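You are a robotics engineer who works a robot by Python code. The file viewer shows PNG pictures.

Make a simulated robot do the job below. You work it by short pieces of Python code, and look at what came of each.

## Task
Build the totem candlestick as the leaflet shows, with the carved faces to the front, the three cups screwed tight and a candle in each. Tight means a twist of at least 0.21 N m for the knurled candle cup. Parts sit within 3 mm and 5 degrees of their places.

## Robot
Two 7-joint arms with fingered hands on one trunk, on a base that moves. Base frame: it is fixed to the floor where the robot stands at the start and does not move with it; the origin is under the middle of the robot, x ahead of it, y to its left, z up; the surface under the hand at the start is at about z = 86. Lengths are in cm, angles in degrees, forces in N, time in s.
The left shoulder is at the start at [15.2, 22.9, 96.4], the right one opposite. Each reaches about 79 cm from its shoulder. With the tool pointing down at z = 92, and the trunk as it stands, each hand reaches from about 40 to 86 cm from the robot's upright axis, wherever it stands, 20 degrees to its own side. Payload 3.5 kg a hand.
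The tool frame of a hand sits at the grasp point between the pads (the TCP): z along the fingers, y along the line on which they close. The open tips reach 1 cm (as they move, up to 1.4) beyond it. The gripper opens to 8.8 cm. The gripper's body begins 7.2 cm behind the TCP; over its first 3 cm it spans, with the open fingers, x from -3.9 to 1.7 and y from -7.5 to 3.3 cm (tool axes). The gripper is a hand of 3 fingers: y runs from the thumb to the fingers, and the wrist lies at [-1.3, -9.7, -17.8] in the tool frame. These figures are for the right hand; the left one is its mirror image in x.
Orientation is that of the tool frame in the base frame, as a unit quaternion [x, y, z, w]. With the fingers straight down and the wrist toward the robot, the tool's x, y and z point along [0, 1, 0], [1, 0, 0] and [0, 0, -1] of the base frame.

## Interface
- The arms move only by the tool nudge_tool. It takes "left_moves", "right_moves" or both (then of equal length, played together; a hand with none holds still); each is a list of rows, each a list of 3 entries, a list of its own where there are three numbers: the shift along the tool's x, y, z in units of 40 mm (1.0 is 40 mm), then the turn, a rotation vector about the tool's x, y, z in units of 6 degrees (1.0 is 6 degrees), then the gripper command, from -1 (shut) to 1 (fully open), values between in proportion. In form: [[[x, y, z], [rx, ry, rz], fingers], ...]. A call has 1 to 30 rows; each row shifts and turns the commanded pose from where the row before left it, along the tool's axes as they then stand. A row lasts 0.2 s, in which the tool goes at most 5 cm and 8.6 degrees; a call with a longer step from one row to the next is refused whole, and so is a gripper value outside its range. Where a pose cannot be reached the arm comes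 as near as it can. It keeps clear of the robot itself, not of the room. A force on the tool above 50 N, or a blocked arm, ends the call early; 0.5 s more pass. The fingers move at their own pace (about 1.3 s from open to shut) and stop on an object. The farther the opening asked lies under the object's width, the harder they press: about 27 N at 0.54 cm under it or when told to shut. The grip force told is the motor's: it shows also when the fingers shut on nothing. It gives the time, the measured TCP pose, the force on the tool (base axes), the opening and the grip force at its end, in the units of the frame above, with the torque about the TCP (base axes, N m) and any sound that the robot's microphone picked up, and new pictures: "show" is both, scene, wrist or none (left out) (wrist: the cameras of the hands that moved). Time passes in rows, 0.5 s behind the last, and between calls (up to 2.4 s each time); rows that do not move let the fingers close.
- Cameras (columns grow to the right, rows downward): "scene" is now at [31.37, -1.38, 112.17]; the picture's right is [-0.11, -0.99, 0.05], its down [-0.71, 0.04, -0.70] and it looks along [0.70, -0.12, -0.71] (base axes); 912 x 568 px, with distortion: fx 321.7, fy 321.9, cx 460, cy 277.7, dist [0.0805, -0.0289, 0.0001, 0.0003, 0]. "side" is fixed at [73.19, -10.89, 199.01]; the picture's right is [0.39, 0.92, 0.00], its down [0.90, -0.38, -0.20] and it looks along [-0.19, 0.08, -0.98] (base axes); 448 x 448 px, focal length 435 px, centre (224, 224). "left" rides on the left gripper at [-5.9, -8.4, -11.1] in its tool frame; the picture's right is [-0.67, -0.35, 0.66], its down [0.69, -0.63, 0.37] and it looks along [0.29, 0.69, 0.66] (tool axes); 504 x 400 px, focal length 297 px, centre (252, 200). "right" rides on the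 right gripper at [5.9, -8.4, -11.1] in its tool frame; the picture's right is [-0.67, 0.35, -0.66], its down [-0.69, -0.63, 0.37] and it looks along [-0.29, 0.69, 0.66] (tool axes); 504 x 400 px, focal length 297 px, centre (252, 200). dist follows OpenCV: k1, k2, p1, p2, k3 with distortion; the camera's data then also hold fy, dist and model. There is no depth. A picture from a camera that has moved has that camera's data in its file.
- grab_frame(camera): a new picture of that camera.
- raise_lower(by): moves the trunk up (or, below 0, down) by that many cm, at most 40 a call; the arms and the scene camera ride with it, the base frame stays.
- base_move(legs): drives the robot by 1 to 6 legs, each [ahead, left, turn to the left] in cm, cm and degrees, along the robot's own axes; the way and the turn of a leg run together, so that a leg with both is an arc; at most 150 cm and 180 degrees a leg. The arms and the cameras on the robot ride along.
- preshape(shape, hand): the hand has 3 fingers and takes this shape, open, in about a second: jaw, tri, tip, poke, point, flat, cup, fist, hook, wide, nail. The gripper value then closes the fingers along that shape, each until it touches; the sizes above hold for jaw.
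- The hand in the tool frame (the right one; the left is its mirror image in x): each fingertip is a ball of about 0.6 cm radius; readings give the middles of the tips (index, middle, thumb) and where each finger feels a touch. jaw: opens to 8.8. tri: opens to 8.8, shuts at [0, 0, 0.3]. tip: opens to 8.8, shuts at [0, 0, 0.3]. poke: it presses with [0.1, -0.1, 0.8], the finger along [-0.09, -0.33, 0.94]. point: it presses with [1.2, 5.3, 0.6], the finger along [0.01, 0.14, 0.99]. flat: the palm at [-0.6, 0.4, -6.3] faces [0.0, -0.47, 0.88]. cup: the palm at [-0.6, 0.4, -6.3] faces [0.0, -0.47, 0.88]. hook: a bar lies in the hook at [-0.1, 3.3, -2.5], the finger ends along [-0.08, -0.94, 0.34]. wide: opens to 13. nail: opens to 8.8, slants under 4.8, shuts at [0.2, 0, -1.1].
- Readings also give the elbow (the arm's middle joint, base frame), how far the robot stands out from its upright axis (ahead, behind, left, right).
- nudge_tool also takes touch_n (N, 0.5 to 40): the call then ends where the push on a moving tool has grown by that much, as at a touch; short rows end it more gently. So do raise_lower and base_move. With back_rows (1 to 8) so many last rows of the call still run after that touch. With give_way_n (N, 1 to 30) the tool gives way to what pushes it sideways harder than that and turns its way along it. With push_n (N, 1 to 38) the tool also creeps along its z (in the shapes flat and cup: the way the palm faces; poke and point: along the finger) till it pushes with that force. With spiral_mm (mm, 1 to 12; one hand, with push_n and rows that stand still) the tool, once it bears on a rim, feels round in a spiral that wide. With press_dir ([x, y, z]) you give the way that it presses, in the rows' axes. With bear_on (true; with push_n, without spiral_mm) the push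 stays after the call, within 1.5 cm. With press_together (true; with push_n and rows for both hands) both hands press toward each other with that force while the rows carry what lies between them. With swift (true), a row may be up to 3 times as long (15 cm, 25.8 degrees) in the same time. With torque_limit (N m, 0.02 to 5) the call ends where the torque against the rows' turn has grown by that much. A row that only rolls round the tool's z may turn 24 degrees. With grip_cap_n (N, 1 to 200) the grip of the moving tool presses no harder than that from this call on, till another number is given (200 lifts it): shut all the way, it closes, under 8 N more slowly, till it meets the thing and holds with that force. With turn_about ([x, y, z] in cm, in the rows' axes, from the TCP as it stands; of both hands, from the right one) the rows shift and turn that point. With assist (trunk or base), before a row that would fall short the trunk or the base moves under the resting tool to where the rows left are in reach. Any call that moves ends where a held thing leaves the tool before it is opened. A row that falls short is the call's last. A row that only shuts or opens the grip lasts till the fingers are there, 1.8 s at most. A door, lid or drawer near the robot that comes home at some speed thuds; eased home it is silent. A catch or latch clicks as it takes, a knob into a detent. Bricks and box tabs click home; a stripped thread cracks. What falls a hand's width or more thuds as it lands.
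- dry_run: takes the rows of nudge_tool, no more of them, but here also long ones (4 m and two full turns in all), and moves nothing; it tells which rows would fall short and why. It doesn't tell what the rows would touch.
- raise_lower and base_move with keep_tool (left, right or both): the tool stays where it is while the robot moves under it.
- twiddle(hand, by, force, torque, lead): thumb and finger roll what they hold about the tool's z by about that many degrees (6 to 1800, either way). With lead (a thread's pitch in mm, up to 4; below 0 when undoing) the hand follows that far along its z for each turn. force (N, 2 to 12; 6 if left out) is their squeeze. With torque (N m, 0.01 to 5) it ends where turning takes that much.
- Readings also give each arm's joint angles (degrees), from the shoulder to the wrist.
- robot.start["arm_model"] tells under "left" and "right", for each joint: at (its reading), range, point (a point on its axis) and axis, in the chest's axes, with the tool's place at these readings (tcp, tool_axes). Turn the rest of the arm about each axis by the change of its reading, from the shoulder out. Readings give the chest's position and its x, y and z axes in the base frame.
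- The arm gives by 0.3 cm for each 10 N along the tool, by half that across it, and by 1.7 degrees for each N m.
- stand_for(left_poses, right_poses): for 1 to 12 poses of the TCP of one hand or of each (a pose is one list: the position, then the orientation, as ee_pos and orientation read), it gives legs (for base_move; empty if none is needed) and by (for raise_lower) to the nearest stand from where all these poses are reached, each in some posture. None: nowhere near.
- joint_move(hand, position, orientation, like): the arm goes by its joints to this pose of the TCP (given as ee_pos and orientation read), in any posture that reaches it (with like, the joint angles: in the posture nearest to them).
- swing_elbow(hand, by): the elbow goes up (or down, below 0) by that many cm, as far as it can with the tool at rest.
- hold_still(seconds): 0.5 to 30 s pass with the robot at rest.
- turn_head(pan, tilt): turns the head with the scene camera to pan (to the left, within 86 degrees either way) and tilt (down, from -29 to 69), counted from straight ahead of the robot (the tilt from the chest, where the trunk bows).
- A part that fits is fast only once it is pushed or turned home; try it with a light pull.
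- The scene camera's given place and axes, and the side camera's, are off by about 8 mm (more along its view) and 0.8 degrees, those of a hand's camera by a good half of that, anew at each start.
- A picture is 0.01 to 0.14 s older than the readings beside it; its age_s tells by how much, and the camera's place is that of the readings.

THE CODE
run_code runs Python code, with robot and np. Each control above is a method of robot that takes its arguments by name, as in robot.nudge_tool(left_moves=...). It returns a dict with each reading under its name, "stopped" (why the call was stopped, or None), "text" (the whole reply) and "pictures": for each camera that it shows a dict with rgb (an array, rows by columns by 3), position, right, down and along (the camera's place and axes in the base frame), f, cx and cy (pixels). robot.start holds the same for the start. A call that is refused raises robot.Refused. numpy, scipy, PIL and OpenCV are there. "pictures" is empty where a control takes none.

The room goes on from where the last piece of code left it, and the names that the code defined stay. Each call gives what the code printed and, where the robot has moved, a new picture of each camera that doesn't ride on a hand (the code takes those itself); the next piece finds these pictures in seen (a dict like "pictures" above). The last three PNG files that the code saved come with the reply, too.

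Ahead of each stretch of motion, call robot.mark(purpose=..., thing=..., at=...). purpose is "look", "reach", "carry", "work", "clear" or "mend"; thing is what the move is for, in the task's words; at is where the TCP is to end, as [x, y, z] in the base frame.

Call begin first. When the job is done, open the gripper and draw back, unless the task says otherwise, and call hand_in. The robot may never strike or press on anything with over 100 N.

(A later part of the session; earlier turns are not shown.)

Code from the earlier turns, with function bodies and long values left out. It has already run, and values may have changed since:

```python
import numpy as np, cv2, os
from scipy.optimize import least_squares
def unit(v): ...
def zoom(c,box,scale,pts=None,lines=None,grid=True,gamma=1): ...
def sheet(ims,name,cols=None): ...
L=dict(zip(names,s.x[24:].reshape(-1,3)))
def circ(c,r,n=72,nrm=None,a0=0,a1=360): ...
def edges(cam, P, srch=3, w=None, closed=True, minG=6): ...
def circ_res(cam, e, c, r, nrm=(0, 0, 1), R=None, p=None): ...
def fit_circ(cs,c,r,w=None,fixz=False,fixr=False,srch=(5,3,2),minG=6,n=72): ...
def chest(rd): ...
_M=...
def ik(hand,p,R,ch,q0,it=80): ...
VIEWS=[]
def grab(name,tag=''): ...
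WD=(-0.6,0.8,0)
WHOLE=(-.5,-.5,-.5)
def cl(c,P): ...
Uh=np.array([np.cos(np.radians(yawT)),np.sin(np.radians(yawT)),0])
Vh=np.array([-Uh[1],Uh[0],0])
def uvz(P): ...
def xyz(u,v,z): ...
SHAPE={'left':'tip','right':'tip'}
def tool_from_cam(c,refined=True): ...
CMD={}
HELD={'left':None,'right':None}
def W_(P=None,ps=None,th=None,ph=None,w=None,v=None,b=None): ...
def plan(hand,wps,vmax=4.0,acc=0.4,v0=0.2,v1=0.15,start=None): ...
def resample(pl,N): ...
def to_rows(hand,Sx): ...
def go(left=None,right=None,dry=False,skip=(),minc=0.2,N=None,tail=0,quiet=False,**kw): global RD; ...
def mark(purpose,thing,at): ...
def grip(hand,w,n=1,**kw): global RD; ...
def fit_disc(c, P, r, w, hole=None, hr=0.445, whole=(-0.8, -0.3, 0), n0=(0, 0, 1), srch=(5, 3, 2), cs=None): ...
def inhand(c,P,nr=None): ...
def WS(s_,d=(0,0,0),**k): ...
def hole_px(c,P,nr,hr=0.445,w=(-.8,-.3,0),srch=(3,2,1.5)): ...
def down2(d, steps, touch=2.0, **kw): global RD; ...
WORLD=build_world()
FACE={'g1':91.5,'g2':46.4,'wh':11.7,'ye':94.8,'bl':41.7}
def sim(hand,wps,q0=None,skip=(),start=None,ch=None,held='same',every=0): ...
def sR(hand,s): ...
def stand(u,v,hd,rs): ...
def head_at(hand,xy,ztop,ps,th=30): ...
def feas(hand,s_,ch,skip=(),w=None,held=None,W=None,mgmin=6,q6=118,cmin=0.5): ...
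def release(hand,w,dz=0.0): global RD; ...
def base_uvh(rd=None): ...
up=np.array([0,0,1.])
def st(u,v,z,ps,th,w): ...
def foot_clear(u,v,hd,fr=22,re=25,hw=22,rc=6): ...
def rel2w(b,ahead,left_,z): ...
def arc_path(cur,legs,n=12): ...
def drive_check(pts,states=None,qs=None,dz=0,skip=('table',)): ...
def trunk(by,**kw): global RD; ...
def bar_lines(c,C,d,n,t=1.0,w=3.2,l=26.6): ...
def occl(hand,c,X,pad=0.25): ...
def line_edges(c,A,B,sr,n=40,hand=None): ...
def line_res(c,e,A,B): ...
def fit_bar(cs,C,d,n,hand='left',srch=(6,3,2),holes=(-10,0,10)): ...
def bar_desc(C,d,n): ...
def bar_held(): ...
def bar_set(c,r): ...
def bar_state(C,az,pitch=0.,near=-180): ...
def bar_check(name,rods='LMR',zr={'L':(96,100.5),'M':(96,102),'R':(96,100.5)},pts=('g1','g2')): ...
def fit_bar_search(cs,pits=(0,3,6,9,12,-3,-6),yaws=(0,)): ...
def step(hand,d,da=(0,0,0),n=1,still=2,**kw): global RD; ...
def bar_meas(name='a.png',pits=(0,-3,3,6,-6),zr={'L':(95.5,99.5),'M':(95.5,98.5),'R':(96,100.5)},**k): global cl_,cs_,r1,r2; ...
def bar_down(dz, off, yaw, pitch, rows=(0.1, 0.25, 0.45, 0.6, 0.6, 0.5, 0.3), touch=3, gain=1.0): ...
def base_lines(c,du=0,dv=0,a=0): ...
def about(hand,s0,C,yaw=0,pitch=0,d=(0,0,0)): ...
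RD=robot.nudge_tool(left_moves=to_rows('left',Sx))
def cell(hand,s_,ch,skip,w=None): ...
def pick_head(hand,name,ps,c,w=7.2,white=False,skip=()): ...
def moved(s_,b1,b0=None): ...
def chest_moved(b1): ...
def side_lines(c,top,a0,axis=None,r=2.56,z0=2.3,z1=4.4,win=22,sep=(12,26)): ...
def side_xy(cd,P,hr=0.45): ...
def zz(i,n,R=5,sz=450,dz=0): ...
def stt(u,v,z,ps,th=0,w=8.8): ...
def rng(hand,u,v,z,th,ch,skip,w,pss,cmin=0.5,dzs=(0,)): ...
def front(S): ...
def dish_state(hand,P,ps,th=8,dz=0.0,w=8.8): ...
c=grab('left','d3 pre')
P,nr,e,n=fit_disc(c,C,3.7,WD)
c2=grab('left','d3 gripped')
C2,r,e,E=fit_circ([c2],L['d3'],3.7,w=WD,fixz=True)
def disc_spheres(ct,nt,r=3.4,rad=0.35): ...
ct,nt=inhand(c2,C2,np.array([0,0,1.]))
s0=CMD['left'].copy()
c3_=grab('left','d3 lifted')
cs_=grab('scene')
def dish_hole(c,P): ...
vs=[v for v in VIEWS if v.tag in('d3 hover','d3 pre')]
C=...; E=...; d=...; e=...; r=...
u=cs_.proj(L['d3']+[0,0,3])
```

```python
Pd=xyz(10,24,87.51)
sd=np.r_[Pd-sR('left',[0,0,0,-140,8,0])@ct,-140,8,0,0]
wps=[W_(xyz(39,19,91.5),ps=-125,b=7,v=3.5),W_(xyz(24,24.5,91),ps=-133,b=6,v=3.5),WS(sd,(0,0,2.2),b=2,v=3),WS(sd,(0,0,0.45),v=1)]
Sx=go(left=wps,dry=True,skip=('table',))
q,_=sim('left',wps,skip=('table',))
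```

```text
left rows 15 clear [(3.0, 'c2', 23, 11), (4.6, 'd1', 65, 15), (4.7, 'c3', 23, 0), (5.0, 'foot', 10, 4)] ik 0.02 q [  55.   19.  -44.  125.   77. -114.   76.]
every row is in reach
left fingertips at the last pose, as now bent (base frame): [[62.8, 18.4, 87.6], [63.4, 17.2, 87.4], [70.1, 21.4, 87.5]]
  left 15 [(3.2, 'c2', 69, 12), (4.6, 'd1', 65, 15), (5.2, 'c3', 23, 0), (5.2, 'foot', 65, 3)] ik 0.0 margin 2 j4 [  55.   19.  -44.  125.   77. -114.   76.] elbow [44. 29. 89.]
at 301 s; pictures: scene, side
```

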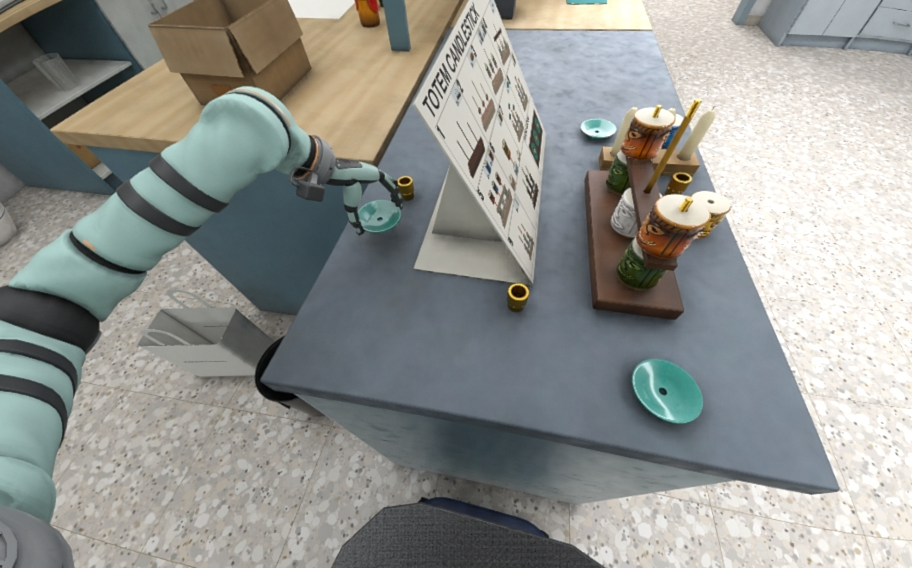

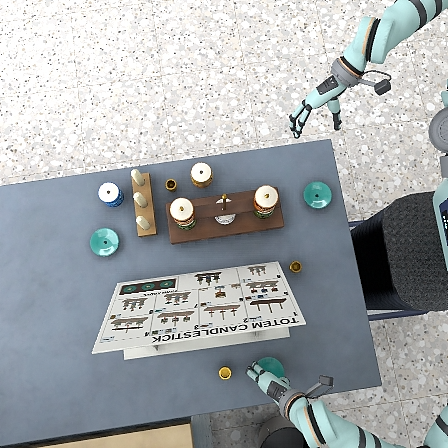

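```python
r=robot.dry_run(left_moves=to_rows('left',Sx['left'])); print(r.keys())
print(uvz(np.array(RD['left_elbow'])))
def simx(hand,wps,q0=None,start=None,ch=None):
    pl=plan(hand,wps,start=start); Sx=resample(pl,int(np.ceil(pl[1][-1]))); q=np.array(RD[hand+'_joint angles'] if q0 is None else q0,float); ch=ch or chest(RD); rg=_M[hand]['rg']; ez=[];mg=[];em=0
    for s_ in Sx:
        q,e,pts=ik(hand,s_[:3],sR(hand,s_),ch,q,it=30); ez.append(uvz(pts[3])); m_=np.minimum(q-rg[:,0],rg[:,1]-q); mg.append((m_.min(),m_.argmin()+1)); em=max(em,e)
    ez=np.array(ez); return 'elb min %s end %s mg %s e %.1f q %s'%(ez[ez[:,2].argmin()].round(),ez[-1].round(),np.round(min(mg)),em,np.round(q)),q
for (u,v) in ((10,24),(8,22)):
  for ps in (-110,-140,-170,-190):
    Pd=xyz(u,v,87.51); sd=np.r_[Pd-sR('left',[0,0,0,ps,8,0])@ct,ps,8,0,0]
    for vm,z in ((24.5,91),(20.5,95)):
        wps=[W_(xyz(38,vm-4,z),ps=-122+0.3*(ps+122),b=7,v=3.5),W_(xyz(22,vm,z),ps=-122+0.75*(ps+122),b=6,v=3.5),WS(sd,(0,0,2.5),b=2,v=3),WS(sd,(0,0,0.45),v=1)]
        print(u,v,ps,vm,simx('left',wps)[0])
```

```text
dict_keys(['stopped', 'text', 'every row is in reach', 'left fingertips at the last pose, as now bent (base frame)', 'pictures'])
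[63.71 34.3  99.69]
10 24 -110 24.5 elb min [49. 38. 84.] end [37. 33. 86.] mg [2. 4.] e 1.4 q [  48.    5.  -45.  127.   71. -148.  114.]
10 24 -110 20.5 elb min [63. 35. 99.] end [ 43.  23. 100.] mg [5. 4.] e 0.0 q [  78.   27.  -68.  128.   77. -119.  131.]
10 24 -140 24.5 elb min [47. 26. 95.] end [47. 26. 95.] mg [2. 4.] e 0.0 q [  66.   29.  -54.  126.   77. -100.   80.]
10 24 -140 20.5 elb min [47. 25. 96.] end [47. 25. 96.] mg [10.  4.] e 0.0 q [ 67.  30. -56. 126.  76. -98.  81.]
10 24 -170 24.5 elb min [47. 26. 95.] end [47. 26. 95.] mg [8. 4.] e 0.0 q [ 65.  29. -49. 116.  95. -91.  38.]
10 24 -170 20.5 elb min [47. 26. 95.] end [47. 26. 95.] mg [17.  4.] e 0.0 q [ 65.  29. -49. 116.  95. -91.  38.]
10 24 -190 24.5 elb min [45. 25. 95.] end [45. 25. 95.] mg [12.  4.] e 0.0 q [ 67.  26. -47. 108. 110. -95.  15.]
10 24 -190 20.5 elb min [45. 26. 95.] end [45. 26. 95.] mg [21.  4.] e 0.0 q [ 66.  26. -47. 108. 110. -96.  15.]
8 22 -110 24.5 elb min [49. 38. 84.] end [36. 33. 86.] mg [2. 4.] e 1.4 q [  51.    3.  -44.  120.   66. -142.  107.]
8 22 -110 20.5 elb min [63. 35. 99.] end [ 42.  23. 100.] mg [5. 4.] e 0.0 q [  78.   24.  -66.  121.   75. -116.  126.]
8 22 -140 24.5 elb min [45. 25. 95.] end [45. 25. 95.] mg [2. 4.] e 0.0 q [ 68.  26. -54. 119.  76. -98.  76.]
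8 22 -140 20.5 elb min [45. 25. 96.] end [45. 25. 96.] mg [10.  4.] e 0.0 q [ 69.  27. -56. 119.  76. -96.  77.]
8 22 -170 24.5 elb min [45. 25. 95.] end [45. 25. 95.] mg [8. 4.] e 0.0 q [ 67.  25. -49. 110.  95. -90.  34.]
8 22 -170 20.5 elb min [45. 25. 95.] end [45. 25. 95.] mg [17.  4.] e 0.0 q [ 67.  25. -49. 110.  95. -90.  34.]
8 22 -190 24.5 elb min [43. 25. 96.] end [43. 25. 96.] mg [12.  4.] e 0.0 q [ 69.  23. -47. 100. 110. -95.  12.]
8 22 -190 20.5 elb min [43. 25. 96.] end [43. 25. 96.] mg [21.  4.] e 0.0 q [ 69.  22. -47. 100. 110. -96.  12.]
at 301 s; pictures: scene, side
```

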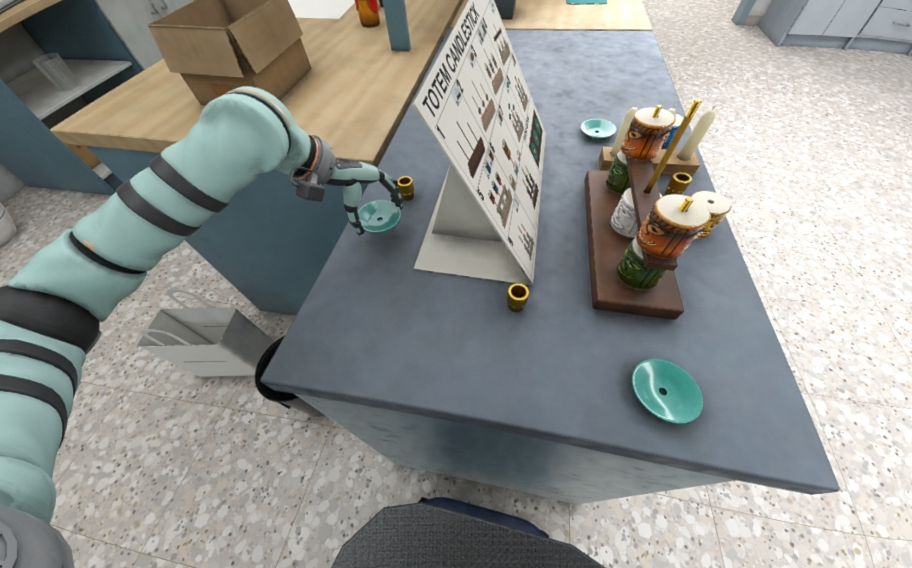

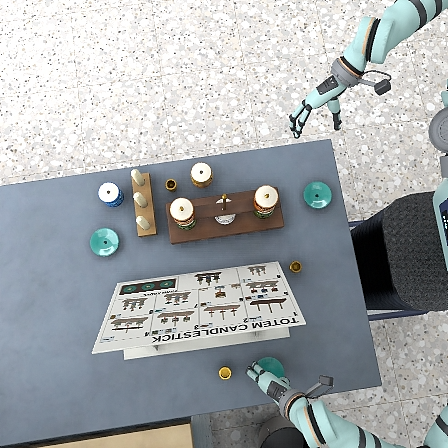

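```python
Pd=xyz(9.5,23.5,87.51); ps=-165; sd=np.r_[Pd-sR('left',[0,0,0,ps,8,0])@ct,ps,8,0,0]
mark('carry','teal dish',sd[:3])
wps=[W_(xyz(38,17.5,94.5),ps=-136,b=7,v=3.5),W_(xyz(22,21.5,94.5),ps=-156,b=6,v=3.5),WS(sd,(0,0,5),b=3,v=3),WS(sd,(0,0,1.2),v=1.5)]
print(simx('left',wps)[0])
go(left=wps,minc=0.8)
print(uvz(np.array(RD['left_elbow'])))
c=grab('left','d3 over spot'); cs_=grab('scene')
def fit_dish(cs,P,n0=(0,0,1),r=3.7,srch=(5,3,2),hd=0.88):
    P=np.array(P,float); nr=unit(n0)
    for sr in srch:
        E=[edges(k,circ(P,r,120,nr),sr,WD) for k in cs]; Hh=[edges(k,circ(P-hd*nr,0.45,40,nr),min(sr,3),(-0.1,-0.9,-0.5) if False else None,minG=3) for k in cs]
        def f(x):
            n_=unit([x[3],x[4],1]); o=[circ_res(k,e,x[:3],r,n_) for k,e in zip(cs,E) if len(e)]+[circ_res(k,e,x[:3]-hd*n_,0.445,n_) for k,e in zip(cs,Hh) if len(e)]
            return np.concatenate(o)
        s=least_squares(f,np.r_[P,nr[:2]/nr[2]],loss='cauchy',f_scale=0.3); P=s.x[:3]; nr=unit([s.x[3],s.x[4],1])
    return P,nr,np.median(np.abs(s.fun)),int((np.abs(s.fun)<0.4).sum()),E,Hh
p,R=tool_from_cam(c)
P,nr,e,n,E,Hh=fit_dish([c],p+R@ct); print(uvz(P),np.degrees([nr@Uh,nr@Vh]),e,n,inhand(c,P,nr))
u=cs_.proj(P)
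sheet([zoom(c,(150,140,380,370),2.8,lines=[cl(c,circ(P,3.7,nrm=nr)),cl(c,circ(P-0.88*nr,0.445,nrm=nr))],pts=E[0][::2]),zoom(cs_,(u[0]-65,u[1]-75,u[0]+65,u[1]+55),5,lines=[cl(cs_,circ(P,3.7,nrm=nr))])],'a.png')
```

```text
elb min [47. 26. 96.] end [47. 26. 96.] mg [14.  4.] e 0.0 q [ 66.  29. -49. 117.  92. -91.  44.]
left rows 16 clear [(1.2, 'table', 73, 16), (3.2, 'c2', 55, 12), (5.0, 'leaf', 26, 8)] ik 0.0 q [ 66.  29. -49. 117.  92. -91.  44.]
left t 304.8 uvz [ 9.51 23.88 88.63] ang [-164.78    7.95    0.07] w 6.66 gf 6.1 dev [-0.15  0.07 -0.02  0.22 -0.05  0.07] F [0.3, 0.0, -0.8] T [0.01, -0.02, 0.0] q [66.8, 29.2, -49.7, 118.0, 91.8, -91.2, 45.7]
   left_touch : [[-0.54, 3.72, 0.13], [0.73, 3.77, -0.05], [-0.1, -3.42, 0.21]]
   left joints allow a turn about the tool's z of : [100.0, -110.0]
[46.78 25.66 95.82]
[ 9.29 23.66 88.85] [0.89 2.93] 0.13446425325985994 98 (array([ 0.07,  0.21, -0.28]), array([-0.18, -0.03, -0.98]))
at 305 s; pictures: scene, side, a.png
```

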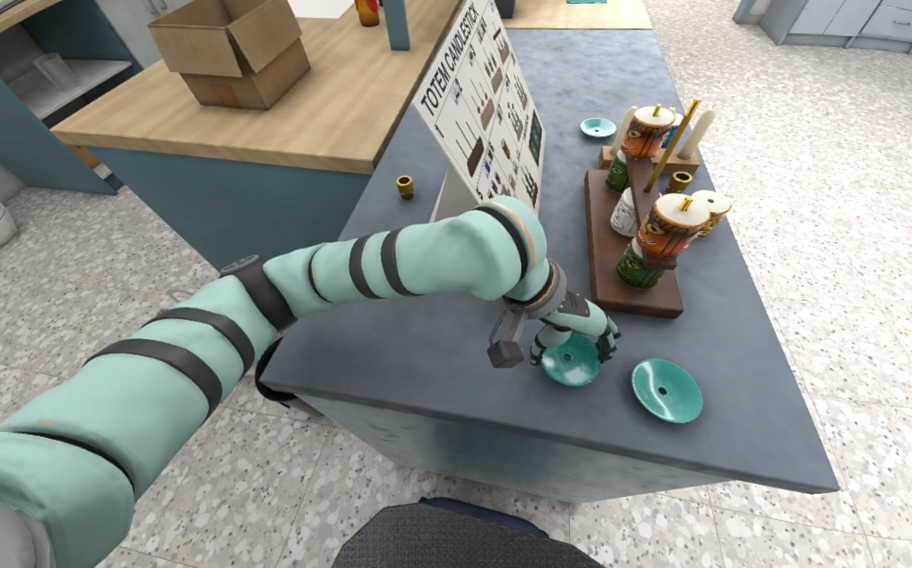

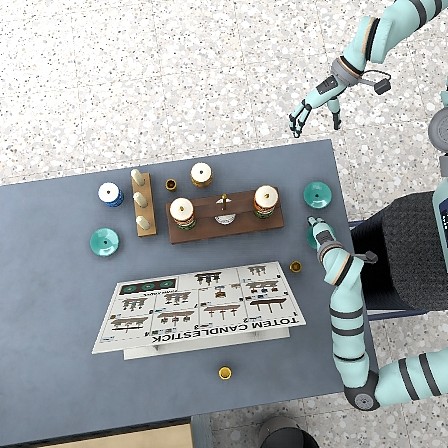

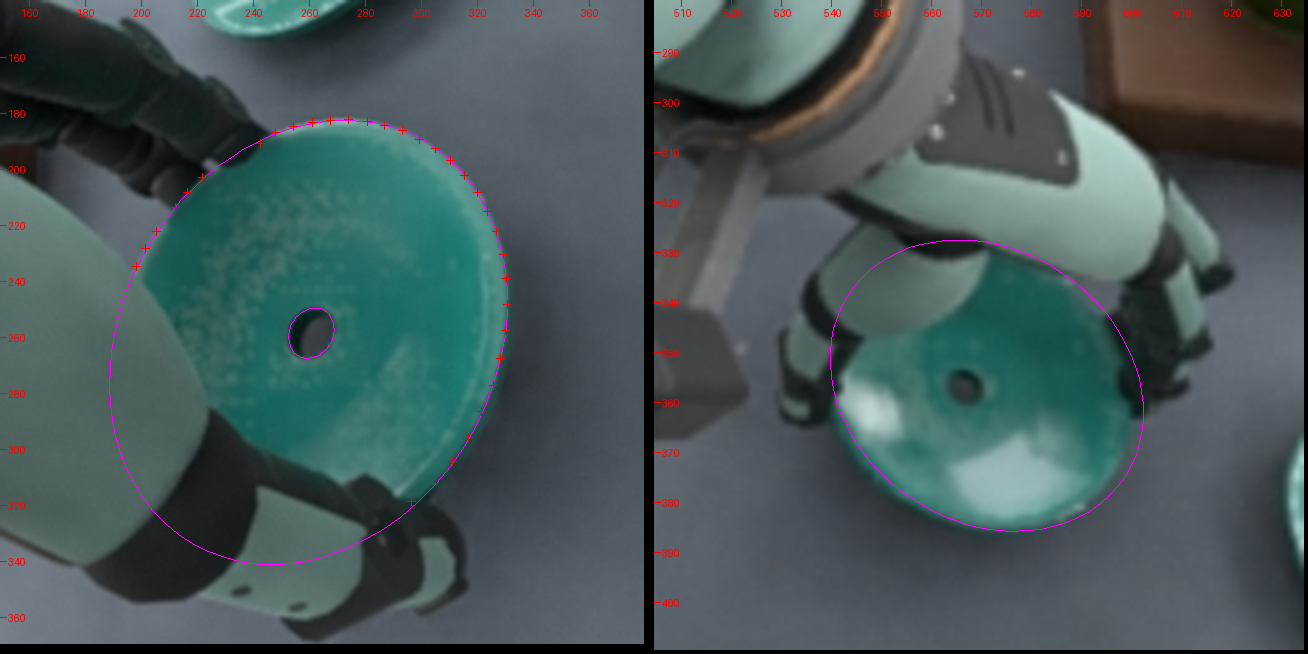

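```python
down2({'left':(0,0,-1.3)},[0.45,0.4,0.25,0.2],touch=2.5)
c=grab('left'); p,R=tool_from_cam(c)
P,nr,e,n,E,Hh=fit_dish([c],P-[0,0,1.3],nr); print(uvz(P),np.degrees([nr@Uh,nr@Vh]),e,n)
# cup c3 from the standing cameras
WC=(0.6,0.3,-0.9)
cd=grab('side')
k1=[v for v in VIEWS if v.name=='scene' and hasattr(v,'dv')][-1]
for k in (cd,k1):
    C,r,e,E=fit_circ([k],xyz(38.3,-5.7,89.76),1.42,w=WC,fixz=True,srch=(3,2,1.5)); print(k.name,uvz(C),r,e)
u=k1.proj(C);u2=cd.proj(C)
sheet([zoom(k1,(u[0]-25,u[1]-20,u[0]+25,u[1]+30),10,lines=[cl(k1,circ(C,1.42))]),zoom(cd,(u2[0]-20,u2[1]-20,u2[0]+20,u2[1]+20),12,lines=[cl(cd,circ(C,1.42))])],'a.png')
```

```text
t 306.0 stop: None
left z 87.34 dev [-0.1  -0.01 -0.01  0.38 -0.05  0.08] F [-0.4, 0.1, -0.4] T [0.01, 0.03, 0.02] w 6.71 gf 5.4
   left_touch : [[-0.44, 3.62, 0.08], [0.67, 3.72, -0.13], [-0.03, -3.4, 0.08]]
[ 9.21 23.66 87.55] [2.19 1.51] 0.12777387957227135 100
side [38.99 -5.8  89.76] 1.4847544585661487 0.017141499322661513
scene [38.93 -5.72 89.76] 1.5492304697024228 0.25362025385551173
at 306 s; pictures: scene, side, a.png
```

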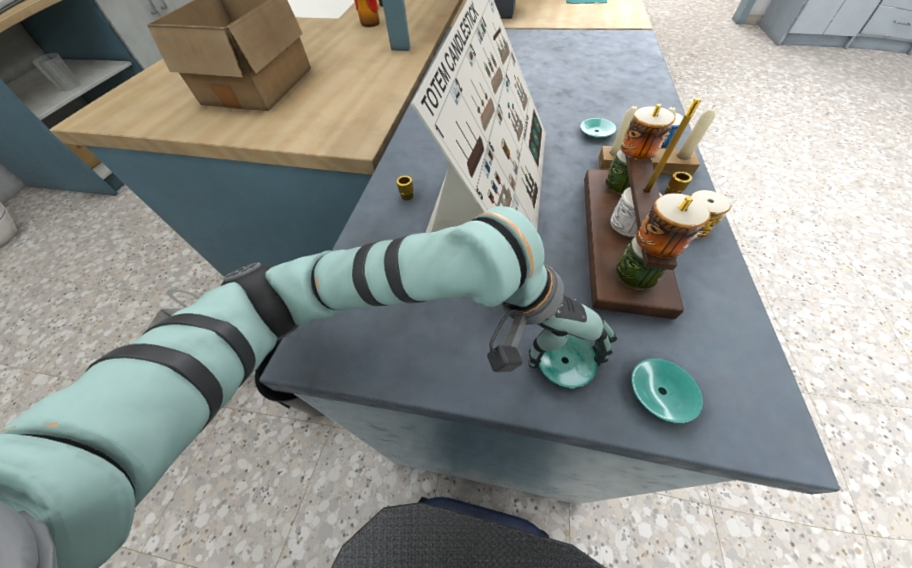

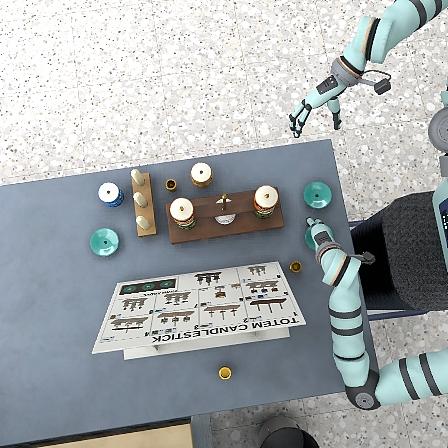

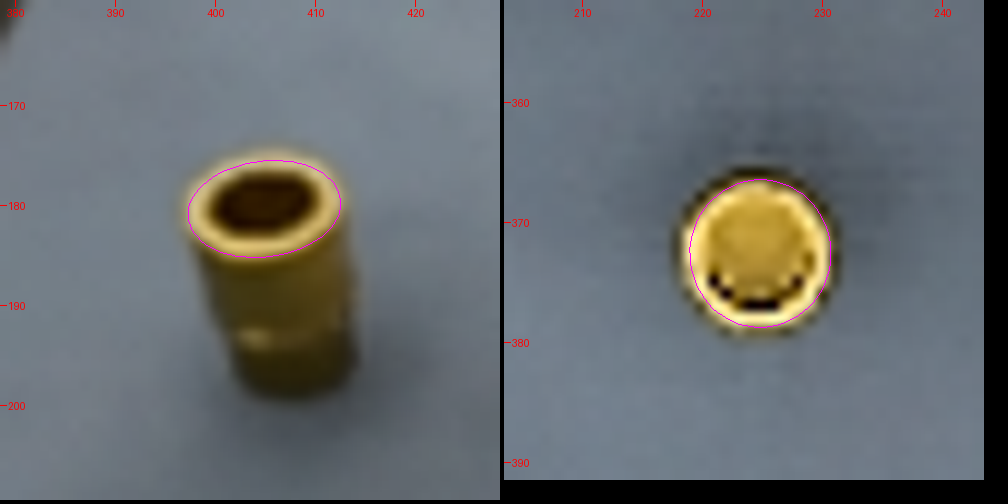

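```python
L['c3']=xyz(38.97,-5.78,89.76); WORLD['c3']=('cyl',L['c3'][:2].copy(),1.5,86.12,89.8)
L['d3']=xyz(9.3,23.7,87.51); WORLD['d3']=('cyl',L['d3'][:2].copy(),3.7,86.12,87.6)
def cup_state(hand,P,ps,w=5.0,depth=0.6): return np.r_[P[0],P[1],P[2]-depth,ps,0,0,w]
sc=cup_state('left',L['c3'],-122)
mark('clear','teal dish',CMD['left'][:3]+[0,0,5])
release('left',8.8)
s0=CMD['left'].copy()
wps=[WS(s0,(0,0,6.5),b=3.5,v=2.5),W_(xyz(22,21.5,95.5),ps=-156,b=6),W_(xyz(39,17.5,96),ps=-136,th=4,b=7),WS(sc,(0,0,7.5),b=3),WS(sc,(0,0,4.6),v=2)]
print(simx('left',wps)[0])
mark('reach','candle cup',sc[:3])
go(left=wps,skip=('table',),minc=0.3)
RD=robot.preshape(shape='tip',hand='left'); SHAPE['left']='tip'; CMD['left'][6]=8.8; print(RD['left_fingertips'],RD['left_gripper_width'])
c=grab('left','c3 hover'); cs_=grab('scene'); cd=grab('side')
C,r,e,E=fit_circ([c],L['c3'],1.42,w=WC,fixz=True,srch=(6,3,2)); print(uvz(C),r,e,inhand(c,C)[0])
C_,r_,e_,_=fit_circ([cd],L['d3'],3.7,w=WD,fixz=True); print('d3',uvz(C_),r_,e_)
sheet([zoom(c,(0,0,504,400),1.6,lines=[cl(c,circ(C,r))])],'a.png')
```

```text
left released t 311.2 None w 8.33 F [0.4, -0.4, 0.2] []
elb min [47. 26. 95.] end [ 56.  27. 102.] mg [14.  4.] e 0.0 q [ 69.  50. -29.  75.  93. -88.  23.]
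left rows 17 clear [(0.3, 'd3', 11, 0), (4.0, 'strut3', 13, 12), (4.3, 'c2', 20, 5), (4.5, 'c3', 20, 17)] ik 0.0 q [ 69.  50. -29.  75.  93. -88.  23.]
left t 315.4 uvz [38.89 -5.79 93.65] ang [-121.99    0.06   -0.15] w 8.33 gf 0.0 dev [-0.08  0.01 -0.11  0.01  0.06 -0.15] F [-0.7, -0.3, 0.7] T [-0.01, -0.03, -0.01] q [68.6, 50.1, -28.4, 76.6, 92.8, -88.6, 24.1]
   left joints allow a turn about the tool's z of : [50.0, -110.0]
[[-0.01, 4.83, 0.16], [0.72, -0.33, -3.78], [-0.05, -4.94, 0.09]] 8.35
[38.97 -5.71 89.76] 1.436194887360873 0.12795123258360544 [ 0.28 -0.19  3.94]
d3 [ 9.29 23.58 87.51] 3.690755946276835 0.10606069617814805
at 316 s; pictures: scene, side, a.png
```

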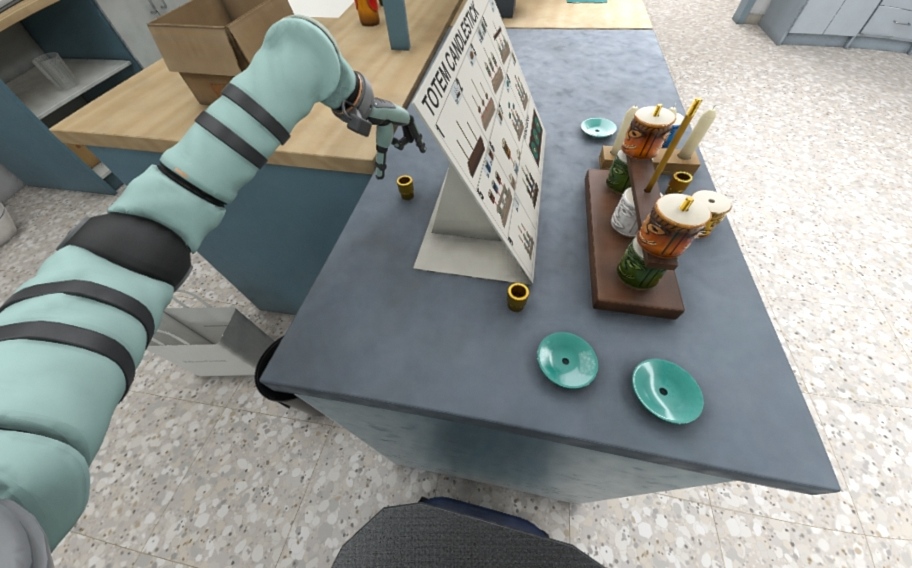

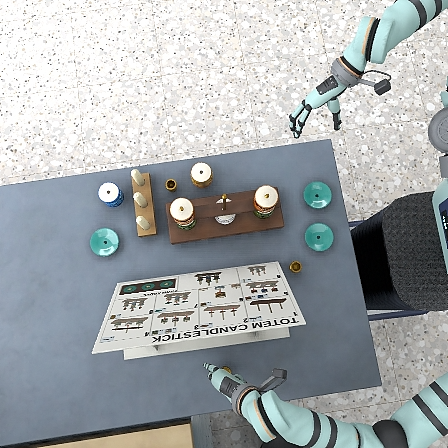

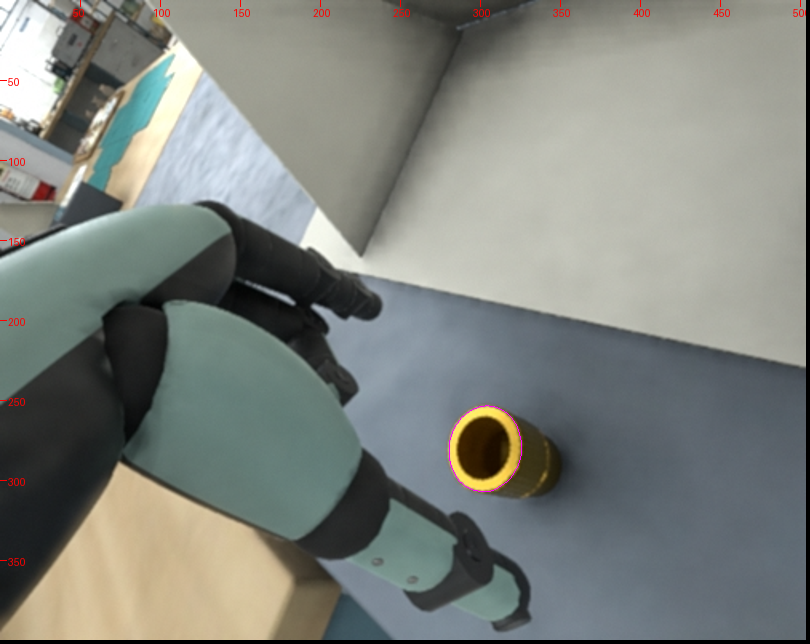

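```python
L['d3']=xyz(9.29,23.58,87.51)
p,R=tool_from_cam(c); print(uvz(p))
def cup_fit(cs,P,n0=(0,0,1),srch=(4,2.5,1.5),ro=1.43,ri=1.06,fixn=False):
    P=np.array(P,float); nr=unit(n0)
    for sr in srch:
        Eo=[edges(k,circ(P,ro,72,nr),sr,(0.7,0.6,-0.5),minG=5) for k in cs]; Ei=[edges(k,circ(P,ri,60,nr),sr,(-0.7,-0.6,-0.1),minG=5) for k in cs]
        def f(x):
            n_=unit([x[3],x[4],1]); o=[circ_res(k,e,x[:3],ro+x[5],n_) for k,e in zip(cs,Eo) if len(e)]+[circ_res(k,e,x[:3],ri-x[5],n_) for k,e in zip(cs,Ei) if len(e)]
            return np.r_[np.concatenate(o),x[5]*10,(x[3:5]-unit(n0)[:2]/unit(n0)[2])*(1e4 if fixn else 0.1)]
        s=least_squares(f,np.r_[P,nr[:2]/nr[2],0],loss='cauchy',f_scale=0.3); P=s.x[:3]; nr=unit([s.x[3],s.x[4],1])
    return P,nr,np.median(np.abs(s.fun)),int((np.abs(s.fun)<0.4).sum()),s.x[5],Eo,Ei
o=cup_fit([c],C); print(uvz(o[0]),np.degrees([o[1]@Uh,o[1]@Vh]),o[2:5])
d=C-p
s0=CMD['left'].copy()
go(left=[W_(s0[:3]+[d[0],d[1],-2.2],w=5.6,v=1.8,b=1),W_(s0[:3]+[d[0],d[1],-(p[2]-89.16)],w=4.6,v=1.2)],skip=('c3','table'),tail=1)
c=grab('left','c3 pre')
C,r,e,E=fit_circ([c],C,1.43,w=WC,fixz=True,srch=(6,3,2)); print(uvz(C),r,e,'in tool',inhand(c,C)[0])
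o=cup_fit([c],C); print(uvz(o[0]),np.degrees([o[1]@Uh,o[1]@Vh]),o[2:5],inhand(c,o[0],o[1]))
print(RD['left_fingertips'])
sheet([zoom(c,(170,140,370,340),3.5,lines=[cl(c,circ(o[0],1.43,nrm=o[1])),cl(c,circ(o[0],1.06,nrm=o[1])),cl(c,circ(np.r_[C[:2],86.12],1.2))],pts=np.r_[o[5][0][::3],o[6][0][::3]])],'a.png')
```

```text
[38.64 -5.72 93.7 ]
[38.98 -5.79 89.66] [0.01 0.81] (np.float64(0.07620786018174025), 121, np.float64(-0.003149770966965394))
left rows 5 clear [(4.7, 'foot', 10, 4), (6.3, 'strut3', 35, 0)] ik 0.02 q [ 64.  48. -29.  75.  89. -83.  20.]
left t 317.8 uvz [39.12 -5.7  89.19] ang [-121.99    0.06   -0.15] w 4.66 gf 0.0 dev [-0.16  0.12 -0.03  0.01  0.06 -0.15] F [0.3, -0.5, -1.0] T [-0.03, 0.01, 0.01] q [63.8, 48.6, -28.5, 76.5, 88.6, -83.1, 20.6]
   left joints allow a turn about the tool's z of : [50.0, -130.0]
[39.04 -5.65 89.76] 1.443095574028881 0.267363762159774 in tool [-0.07  0.04 -0.61]
[39.04 -5.63 89.81] [-1.62  0.63] (np.float64(0.1450231227906873), 93, np.float64(-0.013768799739920307)) (array([-0.08,  0.03, -0.66]), array([-0.03,  0.01, -1.  ]))
[[0.0, 2.7, 0.47], [0.68, -0.23, -4.0], [0.04, -3.09, 0.29]]
at 318 s; pictures: scene, side, a.png
```

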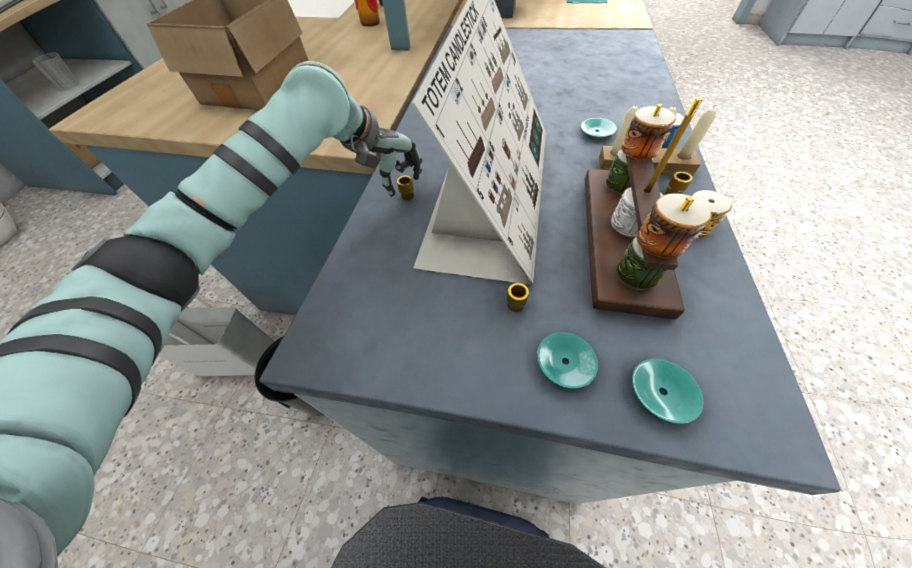

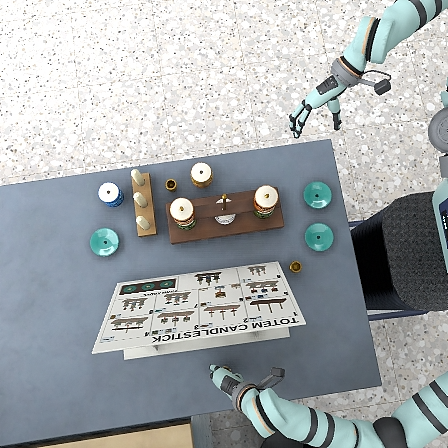

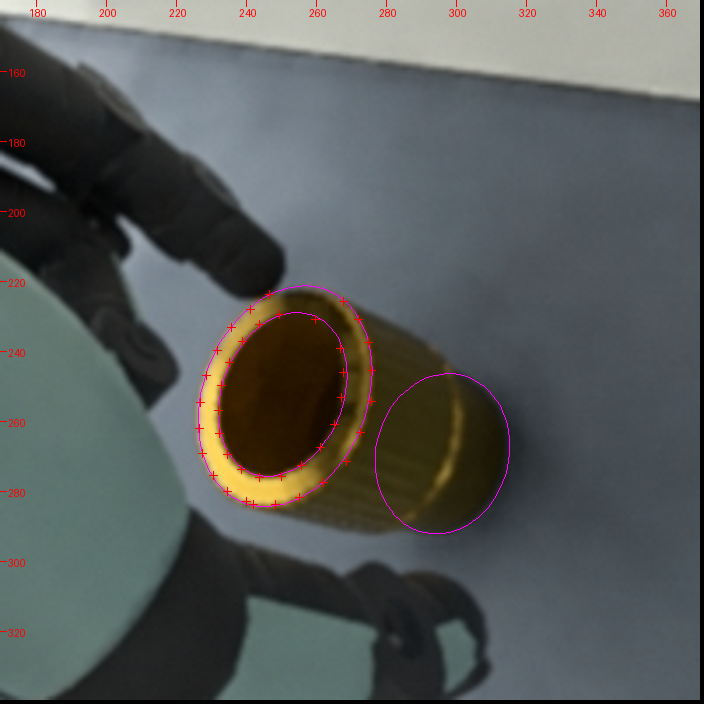

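```python
cpre=c
grip('left',0,n=2,grip_cap_n=10)
c=grab('left','c3 gripped')
o=cup_fit([c],C); print(uvz(o[0]),np.degrees([o[1]@Uh,o[1]@Vh]),o[2:5],inhand(c,o[0],o[1]))
def cup_spheres(ct,nt): return np.array([np.r_[ct-nt*z,r] for z,r in((0.6,1.45),(1.4,1.45),(2.0,1.45),(2.6,1.2))])
ct,nt=inhand(c,o[0],np.array([0,0,1.])); HELD['left']=cup_spheres(ct,nt); WORLD.pop('c3')
b=base_uvh()
sC=np.r_[rel2w(b,42,25,112) if False else xyz(b[0]+42*np.cos(np.radians(b[2]))-25*np.sin(np.radians(b[2])),b[1]+42*np.sin(np.radians(b[2]))+25*np.cos(np.radians(b[2])),112),b[2]-50,0,0,0]
print(uvz(sC[:3]))
s0=CMD['left'].copy()
wps=[WS(s0,(0,0,6),b=4,v=2.5),WS(sC)]
print(simx('left',wps)[0]); q,_=sim('left',wps,skip=('table',))
pts=[(-10,61,-88),(-38,59,-52),(-48,30,-20)]
drive_check(pts,states={'left':sC,'right':CMD['right']},qs={'left':q})
sheet([zoom(c,(170,140,370,340),3.5,lines=[cl(c,circ(o[0],1.43,nrm=o[1])),cl(c,circ(o[0],1.06,nrm=o[1])),cl(c,circ(np.r_[o[0][:2],86.12],1.2))])],'a.png')
```

```text
left t 319.6 stop: None pos [87.62, -16.67, 89.17] w 2.29 gf 9.8 F [0.1, 0.1, 0.8] tips [[-0.06, 1.55, 0.35], [0.73, -0.35, -4.49], [-0.02, -1.83, 0.27]]
   left_mean force : [0.04, -0.01, -0.15]
   left_touch : [[-0.04, 1.28, 0.33], None, [0.13, -1.48, 0.27]]
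   right_mean force : [-0.17, -0.14, 0.01]
[39.1  -5.38 89.95] [-1.04 -2.  ] (np.float64(0.16391248081466958), 71, np.float64(-0.011171877645688857)) (array([-0.15, -0.22, -0.83]), array([ 0.  ,  0.04, -1.  ]))
[ 40.96  18.69 112.  ]
elb min [ 56.  28. 100.] end [ 68.  39. 114.] mg [20.  5.] e 0.0 q [  64.   87.  -10.  117.  144. -103.   36.]
  left 11 [(4.6, 'foot', 10, 0), (5.8, 'strut3', 14, 6), (7.9, 'leaf', 16, 8)] ik 0.0 margin 20 j5 [  64.   87.  -10.  117.  144. -103.   36.] elbow [ 68.  39. 114.]
legs [[0.4, -27.3, 3.8], [-7.8, -27.4, 36.0], [9.1, -29.7, 32.0]] foot 6.1
  left [(4.6, 'leaf', 26, 5), (16.1, 'strut3', 10, 3), (18.0, 'hL2', 12, 13)] ends [  0.01  39.12 112.  ]
  right [(13.3, 'hL2', 10, 0), (14.2, 'rodL', 10, 0), (14.8, 'hR2', 20, 36)] ends [-18.81  -8.67 111.86]
at 320 s; pictures: scene, side, a.png
```

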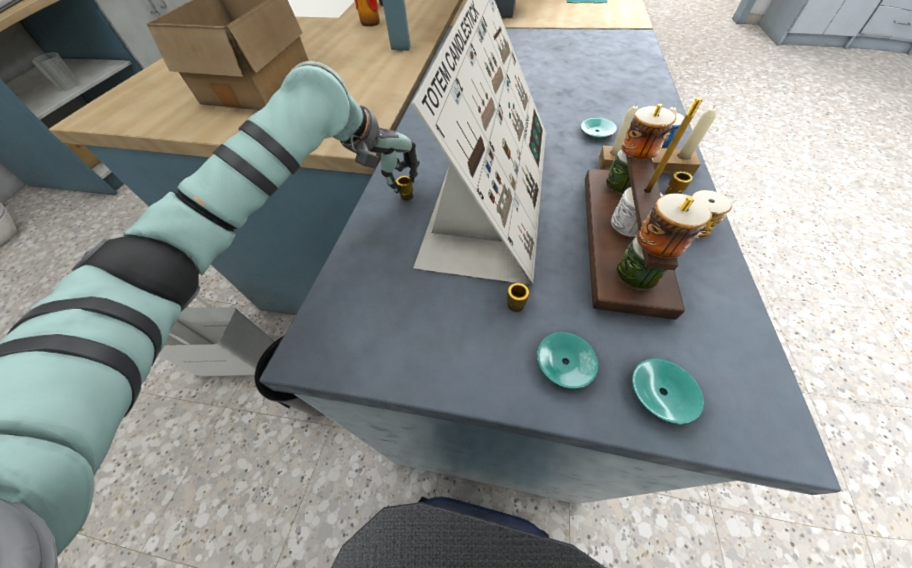

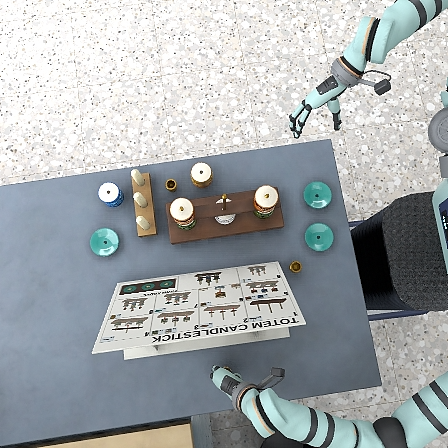

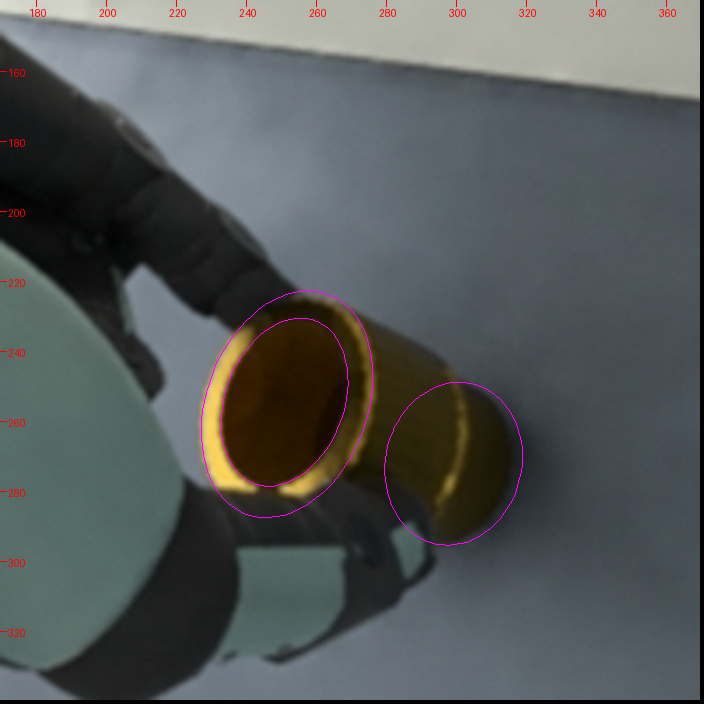

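```python
mark('carry','candle cup',sC[:3])
go(left=wps,skip=('table',))
c=grab('left','c3 carry'); p,R=tool_from_cam(c)
o=cup_fit([c],p+R@ct); print(uvz(o[0]),np.degrees([o[1]@Uh,o[1]@Vh]),o[2:5],inhand(c,o[0],o[1]))
sheet([zoom(c,(170,140,370,340),3.5,lines=[cl(c,circ(o[0],1.43,nrm=o[1])),cl(c,circ(o[0],1.06,nrm=o[1])),cl(c,circ(o[0]-[0,0,3.64],1.2))])],'a.png')
```

```text
left rows 11 clear [(5.0, 'foot', 57, 0), (6.2, 'strut3', 17, 5), (8.2, 'leaf', 18, 8)] ik 0.01 q [  64.   87.  -10.  117.  144. -103.   36.]
left t 322.3 uvz [ 40.67  18.85 112.05] ang [-141.91   -0.23    0.28] w 2.18 gf 9.9 dev [-0.24  0.22  0.05 -0.08 -0.23  0.28] F [-0.4, -0.3, 0.6] T [0.01, 0.0, 0.02] q [65.7, 88.0, -10.5, 117.8, 144.1, -102.6, 37.1]
   left_touch : [[-0.02, 1.32, 0.3], None, [-0.04, -1.55, 0.37]]
   left joints allow a turn about the tool's z of : [30.0, -100.0]
[ 40.67  18.97 112.64] [-0.69 -0.98] (np.float64(0.1551259734445586), 70, np.float64(-0.0014468466765210125)) (array([-0.02, -0.09, -0.62]), array([ 0.01,  0.02, -1.  ]))
at 322 s; pictures: scene, side, a.png
```

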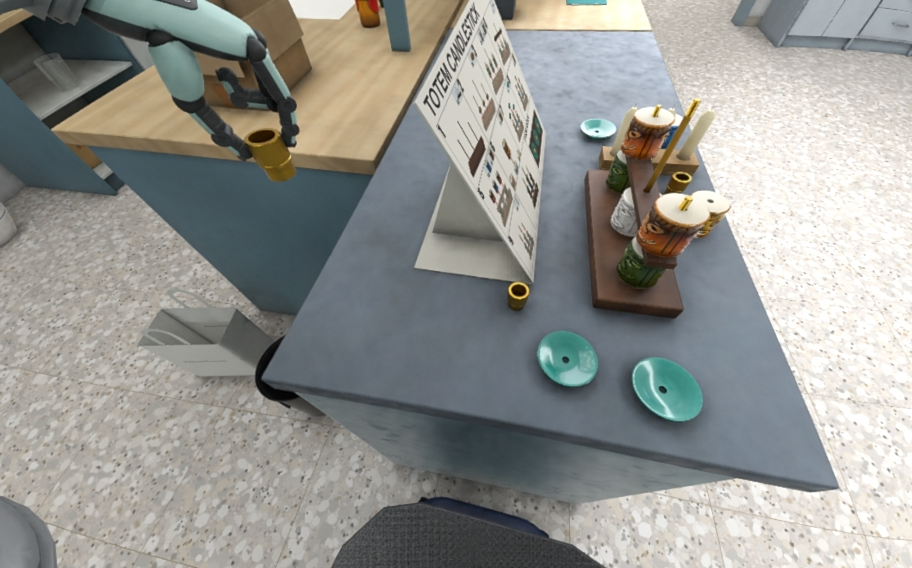

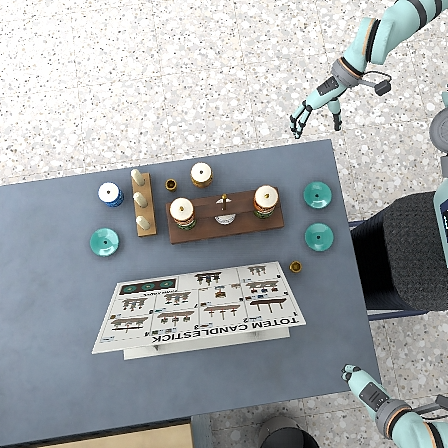

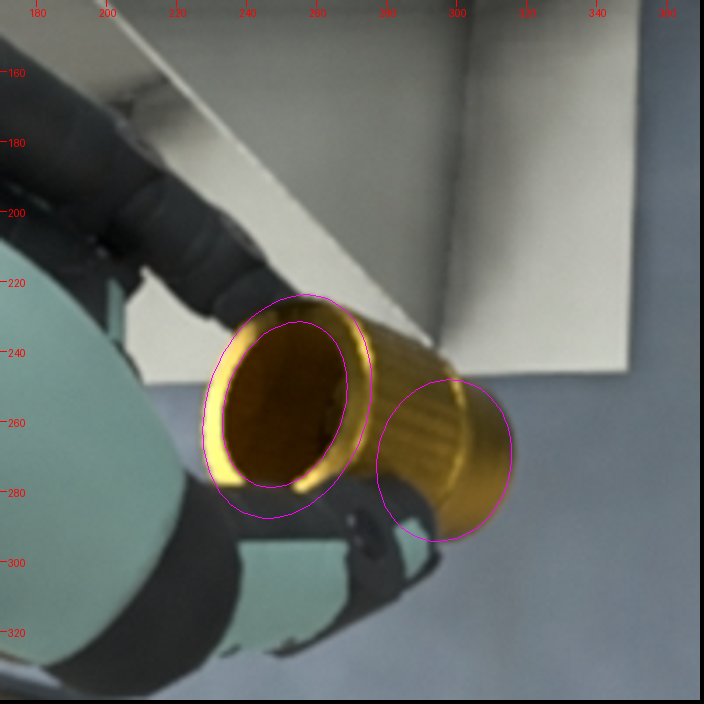

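```python
print(FACE)
PS=list(range(-90,100,10))
def row(fn): return ''.join('.' if r is None else ('#' if r[0] is not None else r[1][1][0]) for r in map(fn,PS))
def both2(a,b):
    if a is None or b is None: return None
    return a if a[0] is None else b
Wb=dict(WORLD); Wy=dict(WORLD,hM2=('cyl',L['rodM'][:2].copy(),2.75,95.9,101.6))
print(' '*12+''.join('|' if p%30==0 else ' ' for p in PS),'(-90..90)')
for S in [(-48,30,-20,12),(-48,22,-14,12),(-52,20,-12,12),(-48,30,-20,17)]:
    ch=stand(*S); print(S,round(foot_clear(*S[:3]),1)); h='right'; sk=('table',)
    print('%-12s'%'blue pick'+row(lambda ps:feas(h,head_at(h,L['bl'],91.6,ps,30),ch,sk+('bl',),w=7.6)))
    print('%-12s'%'blue place'+row(lambda ps:both2(feas(h,head_at(h,L['rodM'],114.5,ps),ch,sk+('rodM',),w=5),feas(h,head_at(h,L['rodM'],101.5,ps),ch,sk+('rodM','bar','hM'),w=6.8))))
    print('%-12s'%'ye pick'+row(lambda ps:feas(h,head_at(h,L['ye'],91.6,ps,30),ch,sk+('ye',),w=7.6)))
    print('%-12s'%'ye place'+row(lambda ps:both2(feas(h,head_at(h,L['rodM'],114.5,ps),ch,sk+('rodM',),w=5),feas(h,head_at(h,L['rodM'],107.1,ps),ch,sk+('rodM','bar','hM'),w=6.8))))
    for nm,(u,v,z,th,w,sk_) in {'d1':(-1.9,25.3,87.3,8,8.8,('d1',)),'d3':(9.3,23.6,87.3,8,8.8,('d3',)),'d2':(2.2,-32,87.3,8,8.8,('d2','bl')),'c1':(-10,-12.8,89,0,5,('c1','ye')),'k':(-6,-20.5,96,15,4,('k2','wick2','bl'))}.items():
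        print('%-12s'%nm+row(lambda ps:feas(h,stt(u,v,z,ps,th,w),ch,sk+sk_,w=w)))
```

```text
{'g1': 91.5, 'g2': 46.4, 'wh': 11.7, 'ye': 94.8, 'bl': 41.7, 'r2': 79.5, 'r1': 81.0}
            |  |  |  |  |  |  | (-90..90)
(-48, 30, -20, 12) 6.1
blue pick   .#########.........
blue place  ....########.......
ye pick     ......#########....
ye place    ...#########.......
d1          ...############hhhh
d3          .#########hrrrrrr..
d2          w##########........
c1          ..################.
k           #############......
(-48, 22, -14, 12) 5.3
blue pick   ..##########.......
blue place  .....########......
ye pick     .........######ww..
ye place    ....#########......
d1          ....###########hhhr
d3          ..#######hhrrrrhhh.
d2          ##############.....
c1          ....##..###########
k           ..############.....
(-52, 20, -12, 12) 9.6
blue pick   ..##########.......
blue place  .....########......
ye pick     ........#######ww..
ye place    ....#########......
d1          ...############hhhr
d3          ....######hrrrrr...
d2          ##############.....
c1          ...################
k           ..############.....
(-48, 30, -20, 17) 6.1
blue pick   ###########........
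blue place  ....########.......
ye pick     ...############....
ye place    ....########.......
d1          ...##..########hhhh
d3          ...########hhrrr...
d2          #########..........
c1          .#################.
k           #.###########......
at 322 s; pictures: none, as the robot has not moved
```

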